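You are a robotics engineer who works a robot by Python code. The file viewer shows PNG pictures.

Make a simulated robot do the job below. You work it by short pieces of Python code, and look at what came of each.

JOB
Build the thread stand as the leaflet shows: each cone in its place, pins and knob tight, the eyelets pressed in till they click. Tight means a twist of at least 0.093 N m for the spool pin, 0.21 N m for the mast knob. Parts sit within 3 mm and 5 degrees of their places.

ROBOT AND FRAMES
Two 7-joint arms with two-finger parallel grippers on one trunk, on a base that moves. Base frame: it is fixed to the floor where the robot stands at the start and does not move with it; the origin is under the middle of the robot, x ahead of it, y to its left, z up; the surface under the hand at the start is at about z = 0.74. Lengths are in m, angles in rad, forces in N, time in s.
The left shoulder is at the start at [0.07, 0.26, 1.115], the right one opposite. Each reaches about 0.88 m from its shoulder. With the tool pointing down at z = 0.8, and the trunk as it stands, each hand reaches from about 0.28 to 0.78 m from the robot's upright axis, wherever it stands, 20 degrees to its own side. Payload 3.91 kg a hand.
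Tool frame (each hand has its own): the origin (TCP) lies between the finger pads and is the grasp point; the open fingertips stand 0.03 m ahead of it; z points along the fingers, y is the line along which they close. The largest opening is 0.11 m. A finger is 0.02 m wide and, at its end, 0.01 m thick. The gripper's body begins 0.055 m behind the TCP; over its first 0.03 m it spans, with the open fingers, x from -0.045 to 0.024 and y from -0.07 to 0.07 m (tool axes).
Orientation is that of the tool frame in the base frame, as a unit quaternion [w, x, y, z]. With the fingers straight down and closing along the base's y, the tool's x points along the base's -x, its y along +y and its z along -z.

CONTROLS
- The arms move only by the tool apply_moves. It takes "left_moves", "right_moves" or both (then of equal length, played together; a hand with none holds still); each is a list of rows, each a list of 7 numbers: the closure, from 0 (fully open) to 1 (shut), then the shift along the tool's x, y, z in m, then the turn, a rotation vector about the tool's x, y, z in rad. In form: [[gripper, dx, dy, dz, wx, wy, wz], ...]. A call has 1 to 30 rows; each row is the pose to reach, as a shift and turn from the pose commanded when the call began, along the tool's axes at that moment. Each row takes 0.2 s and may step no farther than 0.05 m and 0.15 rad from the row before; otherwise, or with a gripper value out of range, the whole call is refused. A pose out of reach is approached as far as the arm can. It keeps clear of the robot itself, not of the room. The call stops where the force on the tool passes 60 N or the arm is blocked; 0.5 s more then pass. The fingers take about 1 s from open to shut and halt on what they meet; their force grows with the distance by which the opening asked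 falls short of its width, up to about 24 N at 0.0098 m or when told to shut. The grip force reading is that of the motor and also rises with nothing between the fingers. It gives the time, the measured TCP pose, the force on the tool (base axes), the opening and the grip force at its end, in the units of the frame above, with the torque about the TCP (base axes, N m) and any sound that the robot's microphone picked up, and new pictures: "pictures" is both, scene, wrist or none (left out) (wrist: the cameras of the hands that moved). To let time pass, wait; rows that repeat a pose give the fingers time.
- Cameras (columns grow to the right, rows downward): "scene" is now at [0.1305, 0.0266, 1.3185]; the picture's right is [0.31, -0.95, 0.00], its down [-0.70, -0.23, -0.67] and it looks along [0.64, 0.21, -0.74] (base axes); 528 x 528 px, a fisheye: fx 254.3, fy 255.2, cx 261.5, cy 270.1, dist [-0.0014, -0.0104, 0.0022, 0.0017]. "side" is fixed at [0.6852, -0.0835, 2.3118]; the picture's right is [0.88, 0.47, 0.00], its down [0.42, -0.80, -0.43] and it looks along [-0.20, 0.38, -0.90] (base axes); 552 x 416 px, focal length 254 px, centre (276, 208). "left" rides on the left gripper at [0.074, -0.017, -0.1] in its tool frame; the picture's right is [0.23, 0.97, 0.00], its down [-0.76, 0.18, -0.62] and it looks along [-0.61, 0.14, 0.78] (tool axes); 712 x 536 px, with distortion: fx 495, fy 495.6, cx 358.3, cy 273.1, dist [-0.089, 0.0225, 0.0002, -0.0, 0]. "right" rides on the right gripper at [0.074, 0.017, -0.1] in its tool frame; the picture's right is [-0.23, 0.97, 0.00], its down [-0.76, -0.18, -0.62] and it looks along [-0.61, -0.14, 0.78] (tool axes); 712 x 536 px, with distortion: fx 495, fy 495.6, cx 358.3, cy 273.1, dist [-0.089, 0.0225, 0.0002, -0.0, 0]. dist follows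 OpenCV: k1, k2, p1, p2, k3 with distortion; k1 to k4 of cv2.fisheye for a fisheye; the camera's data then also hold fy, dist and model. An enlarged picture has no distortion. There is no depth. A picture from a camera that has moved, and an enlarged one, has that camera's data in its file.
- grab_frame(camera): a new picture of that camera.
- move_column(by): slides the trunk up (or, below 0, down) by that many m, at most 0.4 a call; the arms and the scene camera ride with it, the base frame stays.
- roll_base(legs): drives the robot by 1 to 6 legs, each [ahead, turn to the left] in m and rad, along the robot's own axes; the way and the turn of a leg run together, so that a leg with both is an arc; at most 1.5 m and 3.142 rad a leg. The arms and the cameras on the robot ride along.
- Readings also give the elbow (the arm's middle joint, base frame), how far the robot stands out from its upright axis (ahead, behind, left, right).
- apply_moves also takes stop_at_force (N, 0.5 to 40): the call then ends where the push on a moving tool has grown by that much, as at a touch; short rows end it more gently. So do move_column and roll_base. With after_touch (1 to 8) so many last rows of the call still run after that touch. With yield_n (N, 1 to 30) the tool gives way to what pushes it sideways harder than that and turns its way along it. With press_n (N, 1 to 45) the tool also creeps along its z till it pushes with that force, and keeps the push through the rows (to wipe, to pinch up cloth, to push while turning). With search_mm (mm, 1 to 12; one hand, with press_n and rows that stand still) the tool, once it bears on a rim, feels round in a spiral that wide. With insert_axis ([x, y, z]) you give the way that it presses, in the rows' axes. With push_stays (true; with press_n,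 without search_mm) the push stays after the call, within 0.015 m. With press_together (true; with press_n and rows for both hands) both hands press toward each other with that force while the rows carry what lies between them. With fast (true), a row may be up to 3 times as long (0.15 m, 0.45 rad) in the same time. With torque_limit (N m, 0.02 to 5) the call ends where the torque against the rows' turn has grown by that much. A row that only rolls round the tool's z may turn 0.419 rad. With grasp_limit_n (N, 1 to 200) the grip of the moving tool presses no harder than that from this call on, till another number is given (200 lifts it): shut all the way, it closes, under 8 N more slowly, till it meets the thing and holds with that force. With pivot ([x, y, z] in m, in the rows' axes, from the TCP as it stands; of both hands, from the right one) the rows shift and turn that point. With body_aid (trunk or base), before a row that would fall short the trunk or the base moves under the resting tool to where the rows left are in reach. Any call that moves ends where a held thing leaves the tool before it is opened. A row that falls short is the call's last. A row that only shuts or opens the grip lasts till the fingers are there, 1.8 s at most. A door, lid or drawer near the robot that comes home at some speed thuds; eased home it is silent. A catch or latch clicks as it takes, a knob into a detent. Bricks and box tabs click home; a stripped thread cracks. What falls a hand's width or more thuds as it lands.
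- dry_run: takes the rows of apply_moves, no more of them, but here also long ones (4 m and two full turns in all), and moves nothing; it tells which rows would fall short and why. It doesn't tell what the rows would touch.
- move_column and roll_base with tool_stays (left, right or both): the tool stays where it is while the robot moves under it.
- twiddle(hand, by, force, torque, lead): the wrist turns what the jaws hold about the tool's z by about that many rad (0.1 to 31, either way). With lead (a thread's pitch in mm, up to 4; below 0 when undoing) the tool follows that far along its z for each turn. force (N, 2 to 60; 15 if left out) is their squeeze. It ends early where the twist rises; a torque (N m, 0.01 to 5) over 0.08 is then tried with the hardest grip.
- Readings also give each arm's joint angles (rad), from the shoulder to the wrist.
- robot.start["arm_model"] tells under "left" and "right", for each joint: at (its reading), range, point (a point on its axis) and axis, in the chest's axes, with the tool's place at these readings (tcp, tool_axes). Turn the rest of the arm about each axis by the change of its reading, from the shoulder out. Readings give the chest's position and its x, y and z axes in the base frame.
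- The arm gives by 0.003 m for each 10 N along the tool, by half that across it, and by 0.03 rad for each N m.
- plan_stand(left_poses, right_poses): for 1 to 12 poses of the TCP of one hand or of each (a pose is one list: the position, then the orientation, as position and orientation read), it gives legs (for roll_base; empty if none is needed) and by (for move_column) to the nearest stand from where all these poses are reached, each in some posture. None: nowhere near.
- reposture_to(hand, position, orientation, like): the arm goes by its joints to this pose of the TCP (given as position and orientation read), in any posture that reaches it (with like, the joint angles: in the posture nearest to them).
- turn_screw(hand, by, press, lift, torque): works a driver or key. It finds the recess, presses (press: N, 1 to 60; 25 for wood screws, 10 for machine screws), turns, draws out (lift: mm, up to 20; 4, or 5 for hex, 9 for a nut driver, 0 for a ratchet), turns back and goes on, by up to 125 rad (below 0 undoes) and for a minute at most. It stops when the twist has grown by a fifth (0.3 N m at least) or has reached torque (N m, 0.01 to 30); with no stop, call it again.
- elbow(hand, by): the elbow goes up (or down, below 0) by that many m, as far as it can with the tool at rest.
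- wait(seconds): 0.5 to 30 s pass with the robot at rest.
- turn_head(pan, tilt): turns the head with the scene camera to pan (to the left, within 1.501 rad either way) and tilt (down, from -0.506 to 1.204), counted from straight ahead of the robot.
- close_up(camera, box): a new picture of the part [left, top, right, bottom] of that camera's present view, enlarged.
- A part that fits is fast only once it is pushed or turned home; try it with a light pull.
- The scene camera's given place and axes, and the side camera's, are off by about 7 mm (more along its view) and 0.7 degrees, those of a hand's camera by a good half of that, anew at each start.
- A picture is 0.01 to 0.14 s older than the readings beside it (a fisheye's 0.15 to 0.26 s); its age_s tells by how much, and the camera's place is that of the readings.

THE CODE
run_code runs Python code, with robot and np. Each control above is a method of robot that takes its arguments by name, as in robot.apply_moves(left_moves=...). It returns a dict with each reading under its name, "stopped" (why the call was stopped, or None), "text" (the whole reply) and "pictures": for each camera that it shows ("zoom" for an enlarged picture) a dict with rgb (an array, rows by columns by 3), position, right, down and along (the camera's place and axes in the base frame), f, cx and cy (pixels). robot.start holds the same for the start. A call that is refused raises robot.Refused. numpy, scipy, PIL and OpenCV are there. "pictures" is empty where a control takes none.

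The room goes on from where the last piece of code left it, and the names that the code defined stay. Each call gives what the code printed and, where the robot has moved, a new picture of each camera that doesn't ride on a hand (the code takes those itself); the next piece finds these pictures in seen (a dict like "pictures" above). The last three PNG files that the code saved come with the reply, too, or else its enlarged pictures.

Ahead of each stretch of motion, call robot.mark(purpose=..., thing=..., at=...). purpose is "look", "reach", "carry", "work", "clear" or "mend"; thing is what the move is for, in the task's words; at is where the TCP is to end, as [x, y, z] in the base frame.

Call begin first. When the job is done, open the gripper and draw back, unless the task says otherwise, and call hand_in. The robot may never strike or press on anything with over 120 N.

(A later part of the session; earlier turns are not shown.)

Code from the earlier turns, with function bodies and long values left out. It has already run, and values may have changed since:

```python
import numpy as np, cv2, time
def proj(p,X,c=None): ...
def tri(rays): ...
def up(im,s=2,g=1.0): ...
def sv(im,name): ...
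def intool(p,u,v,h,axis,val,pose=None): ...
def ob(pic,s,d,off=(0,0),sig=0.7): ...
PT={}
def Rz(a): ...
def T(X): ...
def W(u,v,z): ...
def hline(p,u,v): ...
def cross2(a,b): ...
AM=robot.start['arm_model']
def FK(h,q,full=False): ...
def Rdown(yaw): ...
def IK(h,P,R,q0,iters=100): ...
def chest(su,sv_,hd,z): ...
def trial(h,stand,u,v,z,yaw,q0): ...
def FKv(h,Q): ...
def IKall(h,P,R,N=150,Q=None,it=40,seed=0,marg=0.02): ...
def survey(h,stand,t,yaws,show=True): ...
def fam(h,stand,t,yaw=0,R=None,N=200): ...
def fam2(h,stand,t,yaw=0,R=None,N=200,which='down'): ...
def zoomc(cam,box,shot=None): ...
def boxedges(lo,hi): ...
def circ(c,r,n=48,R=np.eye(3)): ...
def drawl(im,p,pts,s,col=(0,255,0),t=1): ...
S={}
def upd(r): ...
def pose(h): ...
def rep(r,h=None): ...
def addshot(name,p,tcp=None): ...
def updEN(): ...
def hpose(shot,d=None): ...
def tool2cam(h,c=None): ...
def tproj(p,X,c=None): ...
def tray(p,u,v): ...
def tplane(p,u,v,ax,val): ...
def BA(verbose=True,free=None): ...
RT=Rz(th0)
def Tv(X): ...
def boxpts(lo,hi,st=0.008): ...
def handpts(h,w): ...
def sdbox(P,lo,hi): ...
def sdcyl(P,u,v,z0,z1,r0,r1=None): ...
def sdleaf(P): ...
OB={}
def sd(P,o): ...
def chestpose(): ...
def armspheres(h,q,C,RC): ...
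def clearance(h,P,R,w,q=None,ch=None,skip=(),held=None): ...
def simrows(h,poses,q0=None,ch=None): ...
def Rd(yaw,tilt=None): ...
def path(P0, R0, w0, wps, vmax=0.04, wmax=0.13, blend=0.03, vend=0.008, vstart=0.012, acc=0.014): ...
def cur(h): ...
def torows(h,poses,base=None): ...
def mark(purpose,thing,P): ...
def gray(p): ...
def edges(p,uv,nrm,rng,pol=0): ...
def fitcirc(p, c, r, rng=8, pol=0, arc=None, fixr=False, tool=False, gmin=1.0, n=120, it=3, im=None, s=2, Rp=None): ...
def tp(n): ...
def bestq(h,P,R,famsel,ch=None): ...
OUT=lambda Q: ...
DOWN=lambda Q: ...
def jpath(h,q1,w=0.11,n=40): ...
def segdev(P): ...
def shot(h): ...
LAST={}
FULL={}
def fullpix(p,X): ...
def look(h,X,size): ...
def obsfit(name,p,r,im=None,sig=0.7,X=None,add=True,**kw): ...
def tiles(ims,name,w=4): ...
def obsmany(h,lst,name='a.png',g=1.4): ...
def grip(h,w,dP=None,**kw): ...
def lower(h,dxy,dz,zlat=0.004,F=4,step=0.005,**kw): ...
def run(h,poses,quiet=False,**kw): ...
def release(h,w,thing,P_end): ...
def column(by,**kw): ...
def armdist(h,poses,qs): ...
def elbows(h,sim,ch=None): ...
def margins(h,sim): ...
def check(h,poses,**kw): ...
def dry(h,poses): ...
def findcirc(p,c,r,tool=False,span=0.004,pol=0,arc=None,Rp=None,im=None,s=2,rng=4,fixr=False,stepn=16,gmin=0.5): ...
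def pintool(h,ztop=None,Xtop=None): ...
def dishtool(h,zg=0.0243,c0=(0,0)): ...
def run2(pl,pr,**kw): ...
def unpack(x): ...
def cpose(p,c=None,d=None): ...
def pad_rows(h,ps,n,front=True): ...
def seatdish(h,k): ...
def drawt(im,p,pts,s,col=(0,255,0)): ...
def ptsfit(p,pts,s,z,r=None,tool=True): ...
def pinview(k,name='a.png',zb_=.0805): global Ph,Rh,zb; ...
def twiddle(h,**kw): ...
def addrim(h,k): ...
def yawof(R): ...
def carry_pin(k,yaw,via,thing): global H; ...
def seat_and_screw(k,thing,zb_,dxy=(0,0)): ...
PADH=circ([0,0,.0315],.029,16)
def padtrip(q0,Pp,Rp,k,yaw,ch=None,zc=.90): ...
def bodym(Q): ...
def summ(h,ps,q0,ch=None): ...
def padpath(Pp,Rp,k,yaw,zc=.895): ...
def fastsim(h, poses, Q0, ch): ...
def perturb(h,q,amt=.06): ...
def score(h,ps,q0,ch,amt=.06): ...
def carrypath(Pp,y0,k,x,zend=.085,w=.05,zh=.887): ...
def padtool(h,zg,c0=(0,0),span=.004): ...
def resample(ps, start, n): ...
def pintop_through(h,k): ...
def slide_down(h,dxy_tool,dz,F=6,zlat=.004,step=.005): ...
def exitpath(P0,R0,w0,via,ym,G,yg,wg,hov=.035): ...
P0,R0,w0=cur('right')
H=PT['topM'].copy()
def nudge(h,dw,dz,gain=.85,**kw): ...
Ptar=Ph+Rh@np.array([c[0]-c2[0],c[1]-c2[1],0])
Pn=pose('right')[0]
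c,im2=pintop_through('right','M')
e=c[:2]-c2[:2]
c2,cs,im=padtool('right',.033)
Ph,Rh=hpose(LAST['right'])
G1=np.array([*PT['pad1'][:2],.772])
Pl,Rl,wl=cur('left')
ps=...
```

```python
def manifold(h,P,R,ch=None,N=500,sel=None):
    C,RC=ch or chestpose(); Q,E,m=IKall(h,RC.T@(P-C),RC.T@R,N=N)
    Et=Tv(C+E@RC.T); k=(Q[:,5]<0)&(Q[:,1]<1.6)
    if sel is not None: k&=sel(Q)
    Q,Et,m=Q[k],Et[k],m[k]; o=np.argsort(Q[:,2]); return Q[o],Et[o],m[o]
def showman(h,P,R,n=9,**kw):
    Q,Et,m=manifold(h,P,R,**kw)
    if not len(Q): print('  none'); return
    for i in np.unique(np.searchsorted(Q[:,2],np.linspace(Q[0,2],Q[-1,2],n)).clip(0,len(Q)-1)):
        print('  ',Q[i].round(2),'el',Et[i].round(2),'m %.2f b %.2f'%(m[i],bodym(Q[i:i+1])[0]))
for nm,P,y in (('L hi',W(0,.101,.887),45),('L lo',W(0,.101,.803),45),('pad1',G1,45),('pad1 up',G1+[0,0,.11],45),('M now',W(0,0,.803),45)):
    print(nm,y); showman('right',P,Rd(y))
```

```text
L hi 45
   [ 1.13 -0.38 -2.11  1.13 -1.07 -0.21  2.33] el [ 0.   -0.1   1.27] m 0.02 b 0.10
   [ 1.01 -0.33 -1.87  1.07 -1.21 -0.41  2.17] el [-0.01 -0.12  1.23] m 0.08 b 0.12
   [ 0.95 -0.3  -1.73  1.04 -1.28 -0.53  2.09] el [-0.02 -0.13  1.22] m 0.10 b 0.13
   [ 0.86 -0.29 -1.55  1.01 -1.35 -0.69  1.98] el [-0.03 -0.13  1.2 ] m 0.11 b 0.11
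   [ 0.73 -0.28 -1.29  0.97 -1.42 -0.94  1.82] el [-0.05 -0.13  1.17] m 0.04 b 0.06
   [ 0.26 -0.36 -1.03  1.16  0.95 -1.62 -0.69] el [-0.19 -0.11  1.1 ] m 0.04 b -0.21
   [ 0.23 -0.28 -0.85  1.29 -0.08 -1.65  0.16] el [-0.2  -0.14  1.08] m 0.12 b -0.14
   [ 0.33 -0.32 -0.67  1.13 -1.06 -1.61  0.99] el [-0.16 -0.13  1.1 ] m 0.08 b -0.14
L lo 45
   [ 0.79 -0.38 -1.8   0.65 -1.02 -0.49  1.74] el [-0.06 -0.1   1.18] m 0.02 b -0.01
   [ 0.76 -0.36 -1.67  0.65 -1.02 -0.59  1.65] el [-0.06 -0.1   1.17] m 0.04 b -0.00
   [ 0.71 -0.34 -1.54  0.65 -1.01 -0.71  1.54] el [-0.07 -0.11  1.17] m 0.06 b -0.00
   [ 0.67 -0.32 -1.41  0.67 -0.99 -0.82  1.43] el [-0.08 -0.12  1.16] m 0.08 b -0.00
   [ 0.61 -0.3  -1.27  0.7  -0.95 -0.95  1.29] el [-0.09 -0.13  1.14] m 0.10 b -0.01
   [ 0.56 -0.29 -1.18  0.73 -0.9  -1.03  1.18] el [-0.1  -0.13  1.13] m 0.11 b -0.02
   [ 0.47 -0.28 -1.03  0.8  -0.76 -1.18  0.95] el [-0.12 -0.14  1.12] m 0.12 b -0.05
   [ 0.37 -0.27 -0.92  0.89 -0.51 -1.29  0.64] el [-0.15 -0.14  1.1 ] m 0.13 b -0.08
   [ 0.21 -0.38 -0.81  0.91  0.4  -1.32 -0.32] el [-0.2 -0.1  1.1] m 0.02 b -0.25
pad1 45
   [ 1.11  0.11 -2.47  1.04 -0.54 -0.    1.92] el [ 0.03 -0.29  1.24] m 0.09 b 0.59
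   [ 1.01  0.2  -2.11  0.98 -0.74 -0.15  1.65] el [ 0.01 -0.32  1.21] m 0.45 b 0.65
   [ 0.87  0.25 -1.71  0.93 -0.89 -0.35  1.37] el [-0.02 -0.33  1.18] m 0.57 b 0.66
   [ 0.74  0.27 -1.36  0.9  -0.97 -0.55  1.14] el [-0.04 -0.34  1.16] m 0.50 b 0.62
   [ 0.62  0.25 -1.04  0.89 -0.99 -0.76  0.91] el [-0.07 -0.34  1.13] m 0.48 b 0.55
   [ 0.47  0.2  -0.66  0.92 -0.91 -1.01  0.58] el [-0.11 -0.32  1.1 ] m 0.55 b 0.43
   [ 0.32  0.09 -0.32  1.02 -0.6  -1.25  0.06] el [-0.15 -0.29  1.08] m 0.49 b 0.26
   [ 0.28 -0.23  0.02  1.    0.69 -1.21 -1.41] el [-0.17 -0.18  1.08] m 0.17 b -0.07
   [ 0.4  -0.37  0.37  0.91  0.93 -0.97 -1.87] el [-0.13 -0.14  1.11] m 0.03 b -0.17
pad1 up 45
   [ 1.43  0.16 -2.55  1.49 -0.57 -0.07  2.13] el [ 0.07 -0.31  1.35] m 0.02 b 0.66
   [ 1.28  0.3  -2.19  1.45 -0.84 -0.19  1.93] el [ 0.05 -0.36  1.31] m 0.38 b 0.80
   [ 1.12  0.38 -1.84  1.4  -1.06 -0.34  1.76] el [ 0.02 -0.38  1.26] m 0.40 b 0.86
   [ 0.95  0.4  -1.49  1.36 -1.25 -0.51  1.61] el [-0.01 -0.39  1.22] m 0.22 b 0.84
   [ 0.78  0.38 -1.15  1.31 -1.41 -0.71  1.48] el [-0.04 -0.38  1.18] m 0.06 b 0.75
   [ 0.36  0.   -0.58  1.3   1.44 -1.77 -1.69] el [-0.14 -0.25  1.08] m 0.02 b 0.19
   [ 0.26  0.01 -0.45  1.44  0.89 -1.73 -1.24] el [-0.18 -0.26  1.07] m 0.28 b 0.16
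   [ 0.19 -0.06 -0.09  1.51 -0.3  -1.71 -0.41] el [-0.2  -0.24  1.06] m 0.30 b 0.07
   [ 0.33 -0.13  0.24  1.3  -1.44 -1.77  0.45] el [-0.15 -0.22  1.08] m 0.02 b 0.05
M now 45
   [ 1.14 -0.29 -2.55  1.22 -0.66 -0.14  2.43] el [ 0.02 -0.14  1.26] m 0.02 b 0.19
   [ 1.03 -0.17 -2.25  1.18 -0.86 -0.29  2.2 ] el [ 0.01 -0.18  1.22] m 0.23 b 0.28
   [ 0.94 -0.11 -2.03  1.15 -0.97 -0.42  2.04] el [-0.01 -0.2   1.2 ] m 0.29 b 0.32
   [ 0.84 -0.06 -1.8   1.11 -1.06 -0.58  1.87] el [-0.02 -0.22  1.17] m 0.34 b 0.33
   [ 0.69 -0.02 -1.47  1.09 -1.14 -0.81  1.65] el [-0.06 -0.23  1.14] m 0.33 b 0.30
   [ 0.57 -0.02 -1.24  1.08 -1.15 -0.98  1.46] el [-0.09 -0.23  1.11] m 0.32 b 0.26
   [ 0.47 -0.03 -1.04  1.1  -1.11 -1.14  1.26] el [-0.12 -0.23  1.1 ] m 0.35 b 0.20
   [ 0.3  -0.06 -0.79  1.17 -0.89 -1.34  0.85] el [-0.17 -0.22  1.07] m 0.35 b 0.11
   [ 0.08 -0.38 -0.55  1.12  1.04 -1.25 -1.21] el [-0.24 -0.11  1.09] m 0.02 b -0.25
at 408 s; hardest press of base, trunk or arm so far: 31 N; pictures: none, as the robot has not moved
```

```python
P0,R0,w0=cur('right'); q0=np.array(S['right_joint angles'])
def coarse(ps,k=2): return ps[k-1::k]+([ps[-1]] if len(ps)%k else [])
for yg in (45,-45):
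  p1=exitpath(P0,R0,w0,W(.085,-.09,.85),yg,G1,yg,.074,hov=0)
  for y1,y2 in ((45,45),(0,0),(45,90),(-45,-45),(-45,45)):
    p2=carrypath(G1,yg,'L',(y1,y2,.10,-.05),w=.074)
    ps=coarse(p1)+coarse(p2)
    if len(ps)>30: continue
    d=dry('right',ps); print(yg,y1,y2,len(coarse(p1)),len(ps),d[1][:260])
Q,Et,m=manifold('right',P0,R0,N=1500)
o=np.argsort(Q[:,4]); k=[i for i in o if abs(Q[i,4])<.8 and Q[i,2]>-1.2]
for i in k[::max(1,len(k)//14)]: print(Q[i].round(2),Et[i].round(4))
print(q0)
```

```text
45 45 45 6 13 right hand would fall short: row 12, 13 (row 12: the arm would meet the robot's body; short by 0.013 m and 0.0 rad; the last pose is in reach with the trunk moved by -0.05 m; with body_aid the robot looks for a place from which the rows are in reach)
45 0 0 6 14 right hand would fall short: row 13, 14 (row 13: the arm would meet the robot's body; short by 0.017 m and 0.0 rad; the last pose is in reach with the trunk moved by -0.05 m; with body_aid the robot looks for a place from which the rows are in reach)
45 45 90 6 14 right hand would fall short: row 13, 14 (row 13: the arm would meet the robot's body; short by 0.037 m and 0.0 rad; the last pose is in reach with the trunk moved by -0.05 m; with body_aid the robot looks for a place from which the rows are in reach)
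45 -45 -45 6 17 right hand would fall short: row 13, 14, 15, 16, 17 (row 13: the arm would meet the robot's body; short by 0.046 m and 0.07 rad; the last pose is in reach with the trunk moved by -0.25 m; with body_aid the robot looks for a place from which the rows are in rea
45 -45 45 6 20 right hand would fall short: row 13, 14, 15, 16, 17, 18, 19, 20 (row 13: the arm would meet the robot's body; short by 0.014 m and 0.0 rad; the last pose is in reach with the trunk moved by -0.05 m; with body_aid the robot looks for a place from which the rows
-45 45 45 10 21 right hand would fall short: row 20, 21 (row 20: the arm would meet the robot's body; short by 0.029 m and 0.0 rad; the last pose is in reach with the trunk moved by -0.05 m; with body_aid the robot looks for a place from which the rows are in reach)
-45 0 0 10 18 right hand would fall short: row 17, 18 (row 17: the arm would meet the robot's body; short by 0.01 m and 0.0 rad; the last pose is in reach with the trunk moved by -0.05 m; with body_aid the robot looks for a place from which the rows are in reach)
-45 45 90 10 21 right hand would fall short: row 20, 21 (row 20: the arm would meet the robot's body; short by 0.011 m and 0.0 rad; the last pose is in reach with the trunk moved by -0.05 m; with body_aid the robot looks for a place from which the rows are in reach)
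-45 -45 -45 10 17 right hand would fall short: row 13, 14, 15, 16, 17 (row 13: the arm would meet the robot's body; short by 0.01 m and 0.0 rad; the last pose is in reach with the trunk moved by -0.25 m; with body_aid the robot looks for a place from which the rows are in reach
-45 -45 45 10 21 right hand would fall short: row 14, 15, 16, 17, 18, 19, 20, 21 (row 14: the arm would meet the robot's body; short by 0.02 m and 0.192 rad; the last pose is in reach with the trunk moved by -0.05 m; with body_aid the robot looks for a place from which the row
[ 0.28 -0.07 -0.76  1.18 -0.8  -1.37  0.73] [-0.1748 -0.2192  1.0713]
[ 0.26 -0.07 -0.74  1.2  -0.73 -1.39  0.66] [-0.1818 -0.2178  1.069 ]
[ 0.23 -0.08 -0.72  1.22 -0.62 -1.41  0.54] [-0.192  -0.2156  1.0661]
[ 0.21 -0.08 -0.71  1.24 -0.53 -1.43  0.44] [-0.1993 -0.2137  1.0643]
[ 0.18 -0.09 -0.71  1.26 -0.36 -1.44  0.27] [-0.2103 -0.2099  1.0619]
[ 0.17 -0.1  -0.71  1.26 -0.3  -1.45  0.21] [-0.214  -0.2082  1.0613]
[ 0.15 -0.11 -0.72  1.27 -0.12 -1.45  0.04] [-0.2218 -0.2032  1.0603]
[ 0.14 -0.12 -0.72  1.28 -0.04 -1.45 -0.03] [-0.2249 -0.2004  1.0601]
[ 0.13 -0.13 -0.73  1.28  0.06 -1.45 -0.13] [-0.2282 -0.1966  1.0602]
[ 0.12 -0.13 -0.73  1.27  0.13 -1.45 -0.19] [-0.23   -0.1936  1.0603]
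[ 0.12 -0.15 -0.74  1.27  0.27 -1.45 -0.32] [-0.2331 -0.1872  1.0611]
[ 0.11 -0.17 -0.74  1.25  0.41 -1.44 -0.45] [-0.2354 -0.1792  1.0624]
[ 0.11 -0.2  -0.73  1.24  0.53 -1.43 -0.58] [-0.237  -0.1705  1.0642]
[ 0.1  -0.21 -0.73  1.23  0.59 -1.42 -0.64] [-0.2376 -0.166   1.0653]
[ 0.1  -0.25 -0.7   1.2   0.75 -1.39 -0.81] [-0.2389 -0.1509  1.0695]
[ 0.14  -0.103 -0.717  1.285 -0.15  -1.454  0.066]
at 408 s; hardest press of base, trunk or arm so far: 31 N; pictures: scene, side
```

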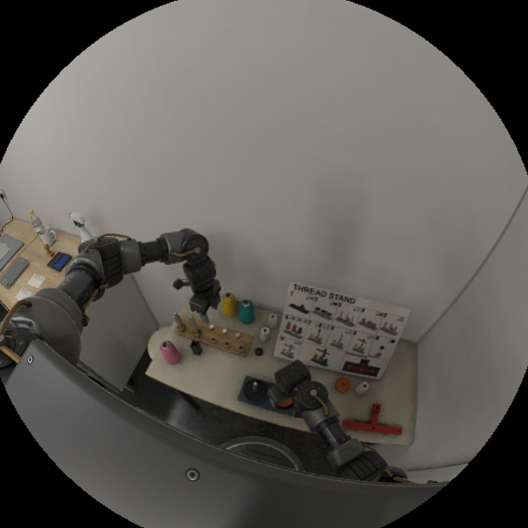

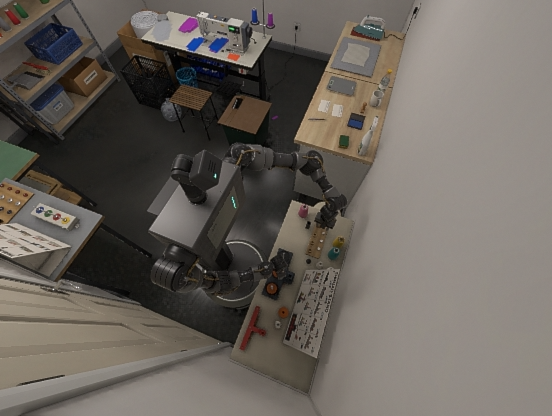

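```python
ch=chestpose()
for yg in (45,):
    p1=exitpath(P0,R0,w0,W(.085,-.10,.85),yg,G1,yg,.074,hov=.035)
    print(len(p1),dry('right',p1)); qe=check('right',p1,skip=('pad1',))
    Q,Et,m=manifold('right',p1[-1][0],p1[-1][1],N=1500)
    for j3 in (-.6,-.9,-1.1,-1.3,-1.5,-1.7):
        k=np.where(Q[:,4]<0)[0]; i=k[np.abs(Q[k,2]-j3).argmin()]; print('start',Q[i].round(2),Et[i].round(3))
        for y1,y2 in ((45,45),(30,20),(45,70)):
            p2=path(p1[-1][0],p1[-1][1],.07,[(G1,None,None)])+carrypath(G1,yg,'L',(y1,y2,.10,-.05),w=.044,zend=0)
            sim=simrows('right',p2,Q[i]); QQ=np.array([q for q,e in sim]); E=elbows('right',sim)
            p3=path(p2[-1][0],p2[-1][1],.04,[(p2[-1][0]-[0,0,.084],None,None)]); s3=simrows('right',p3,QQ[-1]); Q3=np.array([q for q,e in s3])
            print('   ',y1,y2,'end',QQ[-1].round(2),'err %.4f'%max(e for q,e in sim),'m %.2f'%margins('right',sim).min(),'b %.2f'%bodym(QQ).min(),'ev %.2f'%E[:,1].min(),'| down b %.2f m %.2f'%(bodym(Q3).min(),margins('right',s3).min()),'armd %.3f'%armdist('right',p2[-1:],QQ[-1:]))
```

```text
10 (0, 'every row is in reach')
 check right 10 rows; ik err max 0.0000 q end [ 0.22  0.   -0.17  1.23 -0.34 -1.45 -0.29] | finger-pinM 1mm@2, finger-socket 5mm@0, finger-padM 12mm@0, finger-dishM 14mm@0
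   margins [1.33 0.25 1.85 1.13 1.1  0.42 2.7 ] elbow v -0.26 -0.19 z 1.06 1.07
start [ 0.47  0.21 -0.59  1.05 -1.12 -1.1   0.74] [-0.109 -0.33   1.106]
    45 45 end [ 0.37 -0.33 -0.68  1.08 -1.19 -1.57  1.13] err 0.0001 m 0.01 b -0.15 ev -0.33 | down b -0.10 m 0.10 armd 0.140
    30 20 end [ 0.35 -0.32 -0.67  1.1  -1.13 -1.59  1.5 ] err 0.0001 m 0.01 b -0.16 ev -0.33 | down b -0.10 m 0.10 armd 0.124
    45 70 end [ 0.42 -0.33 -0.72  1.03 -1.3  -1.52  0.83] err 0.0001 m 0.01 b -0.14 ev -0.33 | down b -0.08 m 0.10 armd 0.145
start [ 0.59  0.28 -0.9   1.04 -1.15 -0.88  0.99] [-0.078 -0.348  1.131]
    45 45 end [ 0.78 -0.28 -1.39  0.98 -1.4  -0.84  1.88] err 0.0000 m 0.01 b 0.08 ev -0.34 | down b -0.00 m 0.06 armd 0.140
    30 20 end [ 0.78 -0.28 -1.39  0.98 -1.4  -0.85  2.32] err 0.0001 m 0.01 b 0.08 ev -0.34 | down b -0.00 m 0.06 armd 0.124
    45 70 end [ 0.8  -0.28 -1.43  0.99 -1.39 -0.81  1.47] err 0.0000 m 0.01 b 0.09 ev -0.34 | down b -0.00 m 0.06 armd 0.142
start [ 0.67  0.31 -1.09  1.04 -1.13 -0.75  1.12] [-0.061 -0.355  1.147]
    45 45 end [ 0.78 -0.28 -1.39  0.98 -1.4  -0.84  1.88] err 0.0001 m 0.01 b 0.08 ev -0.35 | down b -0.00 m 0.06 armd 0.140
    30 20 end [ 0.78 -0.28 -1.39  0.98 -1.4  -0.85  2.32] err 0.0001 m 0.01 b 0.08 ev -0.35 | down b -0.00 m 0.06 armd 0.124
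    45 70 end [ 0.8  -0.28 -1.43  0.99 -1.39 -0.81  1.47] err 0.0001 m 0.01 b 0.09 ev -0.35 | down b -0.00 m 0.06 armd 0.142
start [ 0.76  0.32 -1.3   1.06 -1.1  -0.62  1.24] [-0.043 -0.359  1.164]
    45 45 end [ 0.78 -0.28 -1.39  0.98 -1.4  -0.84  1.88] err 0.0000 m 0.01 b 0.08 ev -0.36 | down b -0.00 m 0.06 armd 0.140
    30 20 end [ 0.78 -0.28 -1.39  0.98 -1.4  -0.85  2.32] err 0.0000 m 0.01 b 0.08 ev -0.36 | down b -0.00 m 0.06 armd 0.124
    45 70 end [ 0.8  -0.28 -1.43  0.99 -1.39 -0.81  1.47] err 0.0000 m 0.01 b 0.09 ev -0.36 | down b -0.00 m 0.06 armd 0.142
start [ 0.84  0.32 -1.5   1.08 -1.04 -0.5   1.36] [-0.026 -0.359  1.182]
    45 45 end [ 0.83 -0.29 -1.5   1.   -1.37 -0.74  1.95] err 0.0000 m 0.06 b 0.11 ev -0.36 | down b -0.00 m 0.05 armd 0.140
    30 20 end [ 0.79 -0.28 -1.42  0.99 -1.39 -0.82  2.34] err 0.0000 m 0.03 b 0.09 ev -0.36 | down b -0.00 m 0.06 armd 0.124
    45 70 end [ 0.87 -0.29 -1.59  1.01 -1.34 -0.66  1.56] err 0.0000 m 0.08 b 0.12 ev -0.36 | down b -0.01 m 0.03 armd 0.138
start [ 0.92  0.31 -1.7   1.1  -0.98 -0.39  1.47] [-0.01  -0.356  1.2  ]
    45 45 end [ 0.91 -0.3  -1.66  1.03 -1.31 -0.59  2.04] err 0.0000 m 0.10 b 0.13 ev -0.35 | down b -0.01 m 0.02 armd 0.137
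    30 20 end [ 0.87 -0.29 -1.57  1.01 -1.34 -0.67  2.43] err 0.0001 m 0.09 b 0.12 ev -0.35 | down b -0.01 m 0.03 armd 0.124
    45 70 end [ 0.95 -0.31 -1.75  1.04 -1.28 -0.51  1.66] err 0.0000 m 0.09 b 0.13 ev -0.35 | down b -0.01 m 0.01 armd 0.136
at 408 s; hardest press of base, trunk or arm so far: 31 N; pictures: scene, side
```

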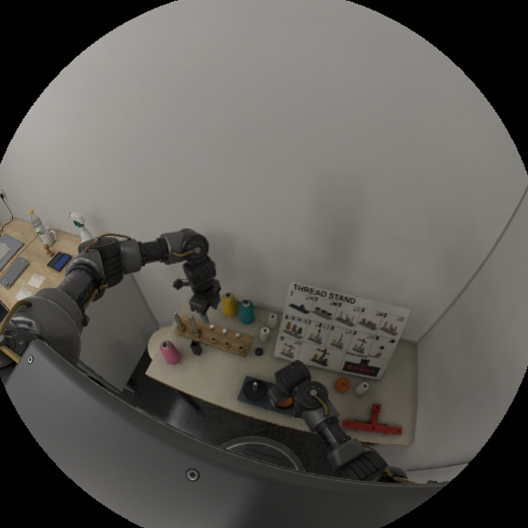

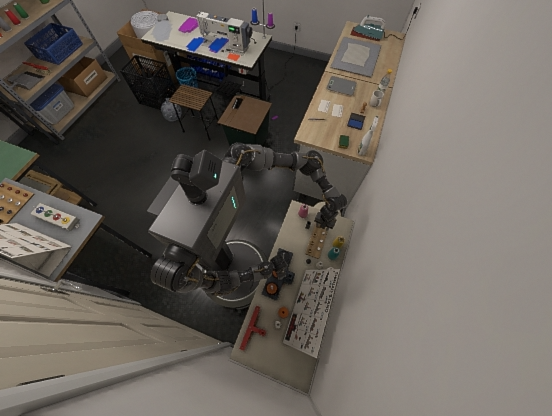

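```python
P0,R0,w0=cur('right')
ps=path(P0,R0,w0,[(np.array([*pose('right')[0][:2],.898]),None,None,.018),(W(.09,-.15,.885),None,.074,.05),(G1+[0,0,.07],None,None,.02),(G1+[0,0,.035],None,None)],vend=.005)
print(len(ps),dry('right',ps)); qe=check('right',ps,skip=('pad1',))
for p in ps: print(T(p[0]).round(3),end=' ')
```

```text
12 (0, 'every row is in reach')
 check right 12 rows; ik err max 0.0000 q end [ 0.22 -0.01 -0.17  1.24 -0.25 -1.45 -0.39] | 
   margins [1.25 0.28 1.86 0.9  1.2  0.24 2.61] elbow v -0.26 -0.2 z 1.06 1.06
[0.003 0.001 0.821] [0.002 0.    0.852] [ 0.002 -0.001  0.89 ] [ 0.02  -0.032  0.895] [ 0.039 -0.064  0.892] [ 0.058 -0.097  0.89 ] [ 0.078 -0.13   0.885] [ 0.093 -0.161  0.872] [ 0.102 -0.183  0.852] [ 0.106 -0.194  0.832] [ 0.106 -0.194  0.815] [ 0.106 -0.194  0.807]
at 408 s; hardest press of base, trunk or arm so far: 31 N; pictures: scene, side
```

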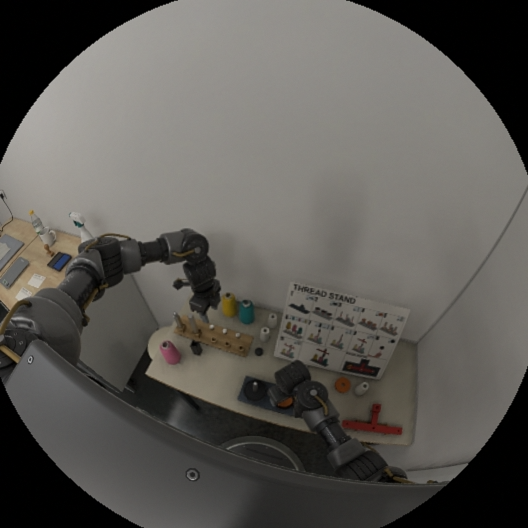

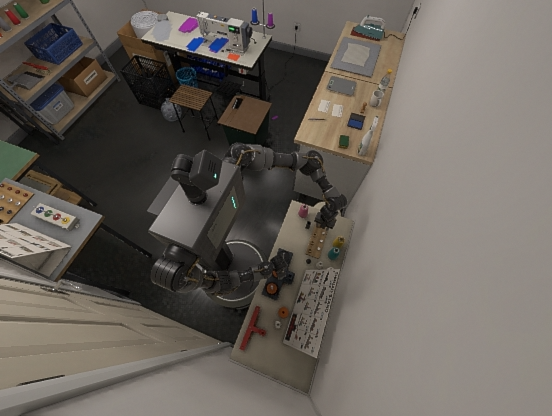

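```python
mark('reach','orange pad',G1)
r=run('right',ps)
Q,Et,m=manifold('right',*pose('right'),N=1200)
k=np.where(np.abs(Q[:,4])<.6)[0]; i=k[Et[k,2].argmin()]; print('lowest elbow at',Q[i].round(2),Et[i])
if S['right_joint angles'][4]<Q[i,4]-.08:
    r=upd(robot.elbow(hand='right',by=0.135)); rep(r,'right'); print(r['text'][:300])
shot('right'); Ph,Rh=hpose(LAST['right'])
c0=Rh.T@(PT['pad1']-Ph); print('pred',c0)
c2,cs,im=padtool('right',c0[2],c0[:2]); sv(im,'a.png'); sv(FULL['right']['rgb'],'r.png')
```

```text
t 411.1 stopped: None
  right T [ 0.1037 -0.195   0.8083] yaw 45.2 zdir [ 0.0006  0.0044 -1.    ] w 0.0737 gf 0.1 F [0.0, 0.4, 0.1] M [-0.04, -0.02, 0.04]
    q [0.209, -0.009, -0.162, 1.251, -0.248, -1.454, -0.398] el [-0.191 -0.256  1.064]
  * right joints allow a turn about the tool's z of : [1.92, -4.887]
  * hardest press of base, trunk or arm so far : 31 N
  * stops so far : 1
    off cmd mm [-2.5 -0.5  1.3] mrad [ 4.4 -0.6  2.9]
lowest elbow at [ 0.19 -0.04 -0.17  1.27  0.   -1.46 -0.63] [-0.197 -0.245  1.062]
t 413.7 stopped: None
  right T [ 0.1049 -0.193   0.8073] yaw 45.2 zdir [ 0.0012  0.0025 -1.    ] w 0.0737 gf 0.1 F [0.4, -1.1, -0.6] M [-0.03, -0.01, 0.01]
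    q [0.846, 0.328, -1.522, 1.091, -1.033, -0.492, 1.372] el [-0.028 -0.358  1.186]
  * hardest press of base, trunk or arm so far : 31 N
  * stops so far : 1
time: 413.7
left_position: [0.6822, 0.542, 0.9345]
left_orientation: [0.002, 0.693, 0.721, 0.0]
left_wrist_force: [-0.3, -0.2, 0.7]
left_moment: [0.0, -0.01, -0.01]
left_gripper_width: 0.0495
left_grip_force: 0.0
left_joint angles: [1.054, 0.654, -1.45, 1.347, -1.269, -0.346, 0.541]
left_elbow: [0.4
pred [-0.0004 -0.0018  0.0589]
pad in tool [-0.0002 -0.0017  0.0589] hole [-0.0002 -0.0017  0.0589] r 28.92 7.13 by size [-0.0004 -0.0018  0.0593] 60 120
at 414 s; hardest press of base, trunk or arm so far: 31 N; pictures: scene, side, a.png, r.png
```

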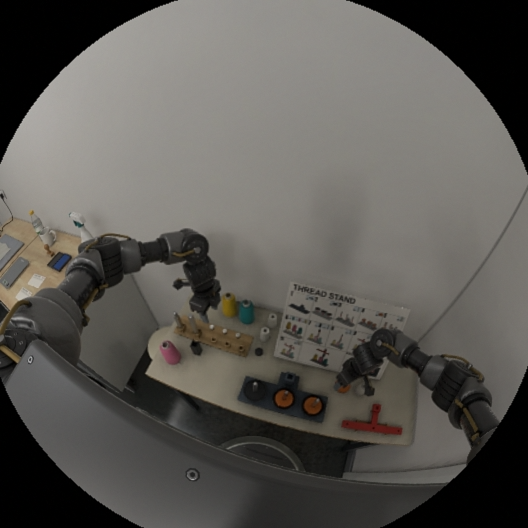

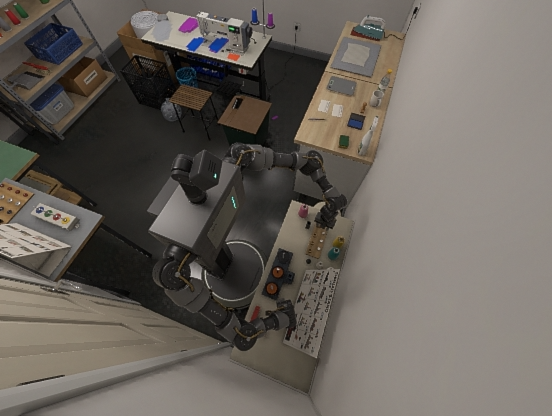

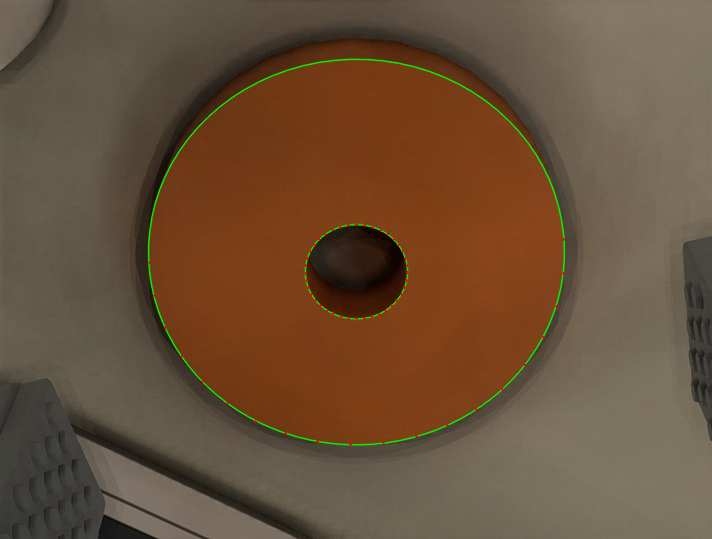

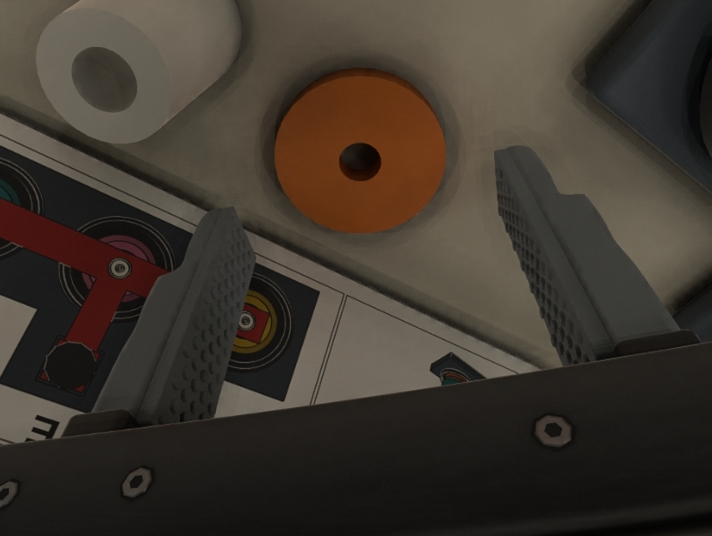

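```python
P0,R0,w0=cur('right'); print(T(P0))
d=Rh@np.array([-.0002,-.0012,0]); d[2]=-.0352
ps=path(P0,R0,w0,[(P0+d,None,None)],vend=.004); print(dry('right',ps)); check('right',ps,skip=('pad1',))
r=run('right',ps)
shot('right'); c2,cs,im=padtool('right',.0238)
if np.hypot(*cs[:2])<.004 and abs(cs[2]-.024)<.0025:
    r=grip('right',.044); shot('right'); c2,cs,im=padtool('right',.0243)
sv(im,'a.png')
OB.pop('pad1',None)
P0,R0,w0=cur('right'); H=PT['topL'].copy(); H[2]=.887
for y2 in (45,60,75):
    ps=path(P0,R0,w0,[(P0+[0,0,.07],None,None,.04),(W(.10,-.07,.895),None,None,.06),(H+[0,0,.008],Rd(y2),None,.008),(H,None,None)],vend=.005)
    print(y2,len(ps),dry('right',ps+[(H-[0,0,z],ps[-1][1],w0) for z in (.02,.04,.06,.07,.084)])); check('right',ps,held=PADH)
```

```text
[ 0.1063 -0.1945  0.807 ]
(0, 'every row is in reach')
 check right 3 rows; ik err max 0.0000 q end [ 0.81  0.26 -1.56  0.91 -0.93 -0.43  1.26] | finger-table 2mm@2, finger-leaf 6mm@2, body-leaf 13mm@2
   margins [1.97 0.67 1.01 0.88 0.47 1.54 1.68] elbow v -0.35 -0.34 z 1.17 1.18
t 414.7 stopped: None
  right T [ 0.1074 -0.1945  0.772 ] yaw 45.2 zdir [ 0.0006  0.0044 -1.    ] w 0.0737 gf 0.0 F [-1.0, -0.2, 0.4] M [-0.01, -0.01, 0.0]
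    q [0.808, 0.269, -1.545, 0.913, -0.932, -0.436, 1.251] el [-0.032 -0.338  1.169]
  * right joints allow a turn about the tool's z of : [4.014, -4.887]
  * hardest press of base, trunk or arm so far : 31 N
  * stops so far : 1
    off cmd mm [0.2 0.7 0.2] mrad [ 4.4 -0.6  2.9]
pad in tool [ 0.     -0.0001  0.0238] hole [ 0.     -0.      0.0238] r 28.92 7.14 by size [-0.0002 -0.      0.0241] 60 120
t 415.2 stopped: None
  right T [ 0.1066 -0.1948  0.7726] yaw 45.2 zdir [ 0.0006  0.0044 -1.    ] w 0.0567 gf 23.8 F [0.4, 1.1, -0.4] M [0.0, 0.01, -0.01]
    q [0.806, 0.271, -1.545, 0.916, -0.93, -0.438, 1.251] el [-0.032 -0.338  1.171]
  * right joints allow a turn about the tool's z of : [4.014, -4.887]
  * hardest press of base, trunk or arm so far : 31 N
  * stops so far : 1
    off cmd mm [-0.7  0.4  0.8] mrad [ 4.4 -0.6  2.9]
pad in tool [-0.0011 -0.0002  0.0243] hole [-0.0012 -0.0001  0.0243] r 29.10 7.18 by size [-0.0009 -0.0001  0.0239] 55 120
45 13 (16, "right hand would fall short: row 16, 17, 18 (row 16: the arm would meet the robot's body; short by 0.019 m and 0.0 rad; the last pose is in reach with the trunk moved by -0.05 m; with body_aid the robot looks for a place from which the rows are in reach)")
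 check right 13 rows; ik err max 0.0001 q end [ 0.84 -0.29 -1.52  1.   -1.36 -0.72  1.96] | held-pinL 14mm@10, finger-pinL 15mm@10
   margins [1.98 0.11 1.04 0.96 0.06 1.29 1.01] elbow v -0.36 -0.13 z 1.18 1.2
60 13 (16, "right hand would fall short: row 16, 17, 18 (row 16: the arm would meet the robot's body; short by 0.019 m and 0.0 rad; the last pose is in reach with the trunk moved by -0.05 m; with body_aid the robot looks for a place from which the rows are in reach)")
 check right 13 rows; ik err max 0.0000 q end [ 0.87 -0.29 -1.58  1.01 -1.34 -0.67  1.73] | held-pinL 14mm@10, finger-pinL 15mm@10
   margins [1.98 0.11 0.99 0.96 0.08 1.34 1.24] elbow v -0.36 -0.13 z 1.18 1.21
75 13 (16, "right hand would fall short: row 16, 17, 18 (row 16: the arm would meet the robot's body; short by 0.019 m and 0.0 rad; the last pose is in reach with the trunk moved by -0.05 m; with body_aid the robot looks for a place from which the rows are in reach)")
 check right 13 rows; ik err max 0.0000 q end [ 0.89 -0.29 -1.63  1.02 -1.32 -0.62  1.5 ] | held-pinL 14mm@10
   margins [1.98 0.11 0.94 0.96 0.1  1.38 1.44] elbow v -0.36 -0.13 z 1.18 1.21
at 415 s; hardest press of base, trunk or arm so far: 31 N; pictures: scene, side, a.png
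```

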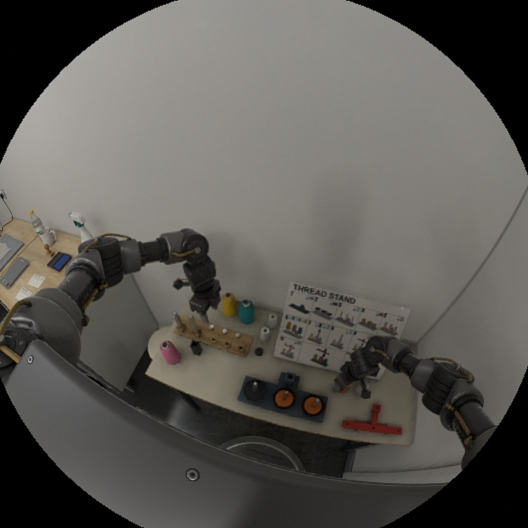

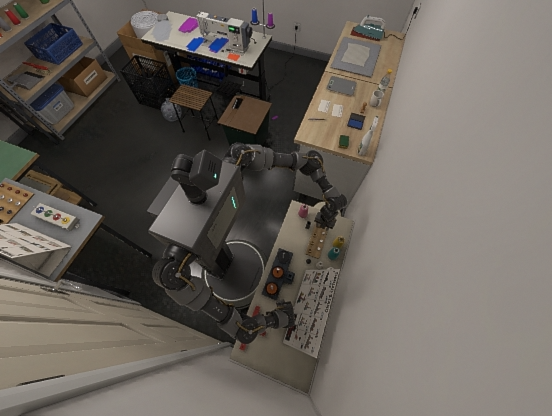

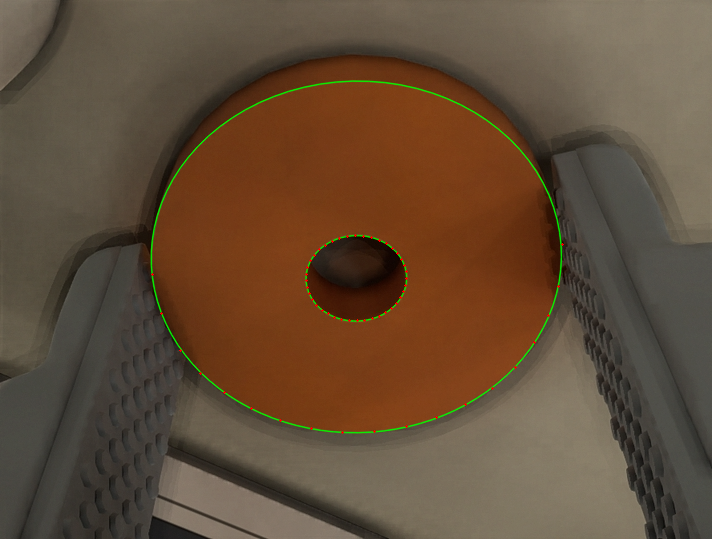

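```python
H=PT['topL'].copy(); H[2]=.887; H-=Rd(60)@np.array([-.0011,0,0])
ps=path(P0,R0,w0,[(P0+[0,0,.07],None,None,.04),(W(.10,-.07,.895),None,None,.06),(H+[0,0,.008],Rd(60),None,.008),(H,None,None)],vend=.005)
d=dry('right',ps); print(d)
if d[0]==0:
    mark('carry','orange pad',H-[0,0,.0835])
    r=run('right',ps)
    shot('right'); Ph,Rh=hpose(LAST['right'])
    c2,cs,im=padtool('right',.0243); c,im2=pintop_through('right','L'); tiles([im,im2],'a.png',2)
```

```text
(0, 'every row is in reach')
t 418.3 stopped: None
  right T [-0.0054  0.1001  0.8897] yaw 60.0 zdir [ 0.0009 -0.0018 -1.    ] w 0.0567 gf 24.3 F [-0.4, 0.0, 0.0] M [0.01, -0.01, 0.04]
    q [0.949, -0.298, -1.751, 1.077, -1.286, -0.525, 1.861] el [-0.014 -0.125  1.218]
  * right joints allow a turn about the tool's z of : [1.396, -5.061]
  * hardest press of base, trunk or arm so far : 31 N
  * stops so far : 1
    off cmd mm [-4.5 -0.1  2.7] mrad [-1.8 -0.9 -0.8]
pad in tool [-0.0011 -0.0002  0.0243] hole [-0.0011 -0.0001  0.0243] r 29.10 7.19 by size [-0.0009 -0.      0.0239] 54 118
pin top [-0.0065 -0.0042  0.0398] pred [-0.0035 -0.0032  0.0398] 24
at 418 s; hardest press of base, trunk or arm so far: 31 N; pictures: scene, side, a.png
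```

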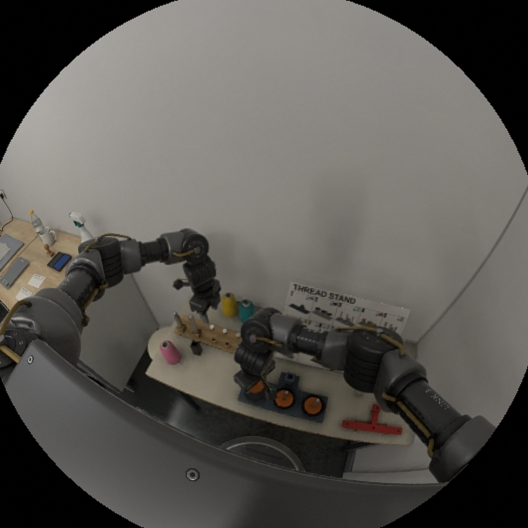

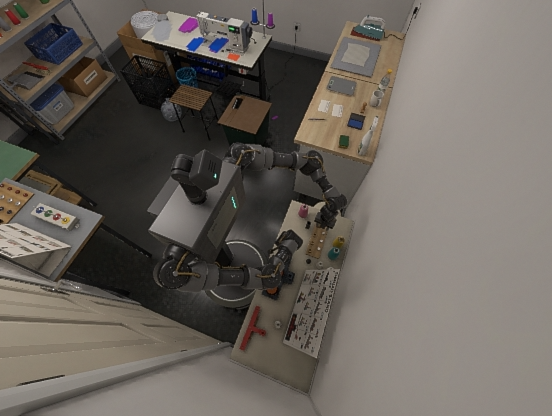

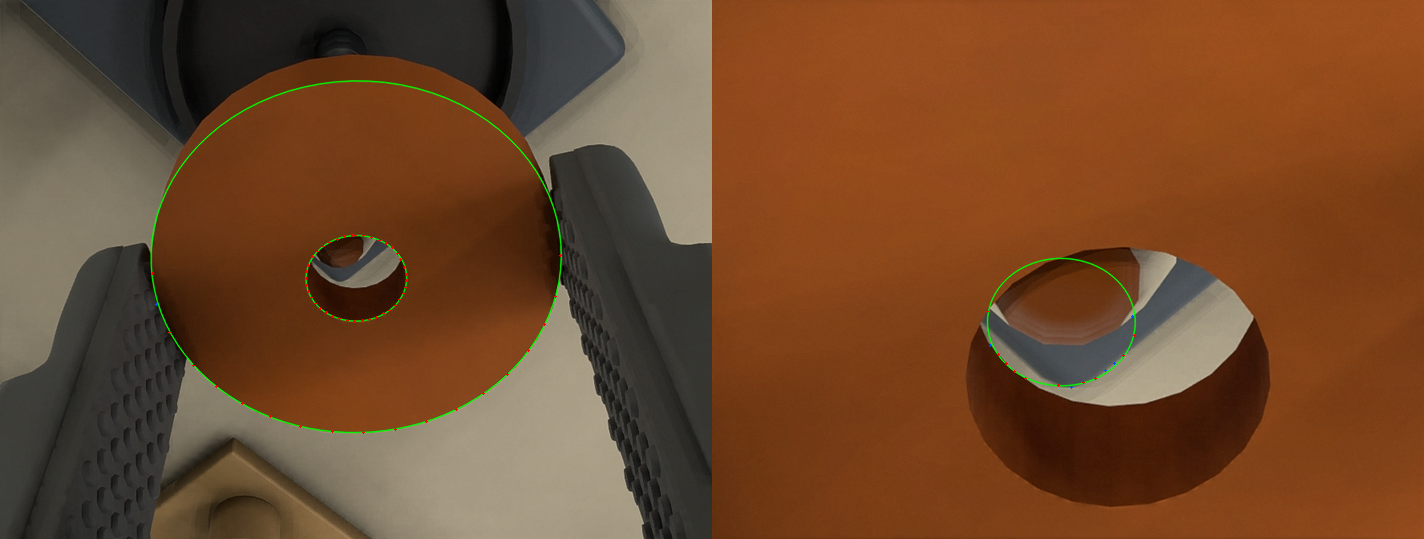

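```python
def pinthru(h,k,c0=None,span=.001):
    Ph,Rh=hpose(LAST[h]); cp=Rh.T@(PT['top'+k]-Ph); c0=cp if c0 is None else np.array([c0[0],c0[1],cp[2]])
    zh=look(h,Ph+Rh@c0,.025); im2=up(zh['rgb'],1,1.6)
    c,rr,n,e=findcirc(zh,c0,.0039,tool=True,span=span,arc=(180,100),fixr=True,im=im2,s=1); print('pin top',c,'pred',cp,n); return c,im2
c,im2=pinthru('right','L',(-.004,-.0034))
Ptar=Ph+Rh@np.array([c[0]-c2[0],c[1]-c2[1],0]); print((RT.T@(Ptar-Ph)*1e3).round(1))
if np.linalg.norm(Ptar-Ph)<.0055:
    nudge('right',Ptar-Ph,.004,gain=.8)
    Pn=pose('right')[0]; print('resid',(RT.T@(Ptar-Pn)*1e3).round(1))
    shot('right'); Ph,Rh=hpose(LAST['right']); c,im3=pinthru('right','L',span=.0015); tiles([im2,im3],'a.png',2)
    e=c[:2]-c2[:2]; print(e)
```

```text
pin top [-0.0041 -0.0034  0.0398] pred [-0.0035 -0.0032  0.0398] 47
[ 4.4  0.9 -0. ]
t 419.0 stopped: None
  right T [-0.0027  0.1007  0.8853] yaw 60.0 zdir [ 0.0009 -0.0018 -1.    ] w 0.0567 gf 23.6 F [1.1, 0.2, -0.7] M [0.0, 0.0, -0.03]
    q [0.948, -0.302, -1.756, 1.049, -1.269, -0.518, 1.836] el [-0.016 -0.126  1.217]
  * right joints allow a turn about the tool's z of : [1.396, -1.745]
  * hardest press of base, trunk or arm so far : 31 N
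  * stops so far : 1
    off cmd mm [-5.3 -0.3  2.3] mrad [-1.8 -0.9 -0.8]
resid [2.3 0.1 4.2]
pin top [-0.0015 -0.0004  0.0355] pred [-0.0018 -0.0012  0.0355] 51
[-0.0003 -0.0003]
at 419 s; hardest press of base, trunk or arm so far: 31 N; pictures: scene, side, a.png
```

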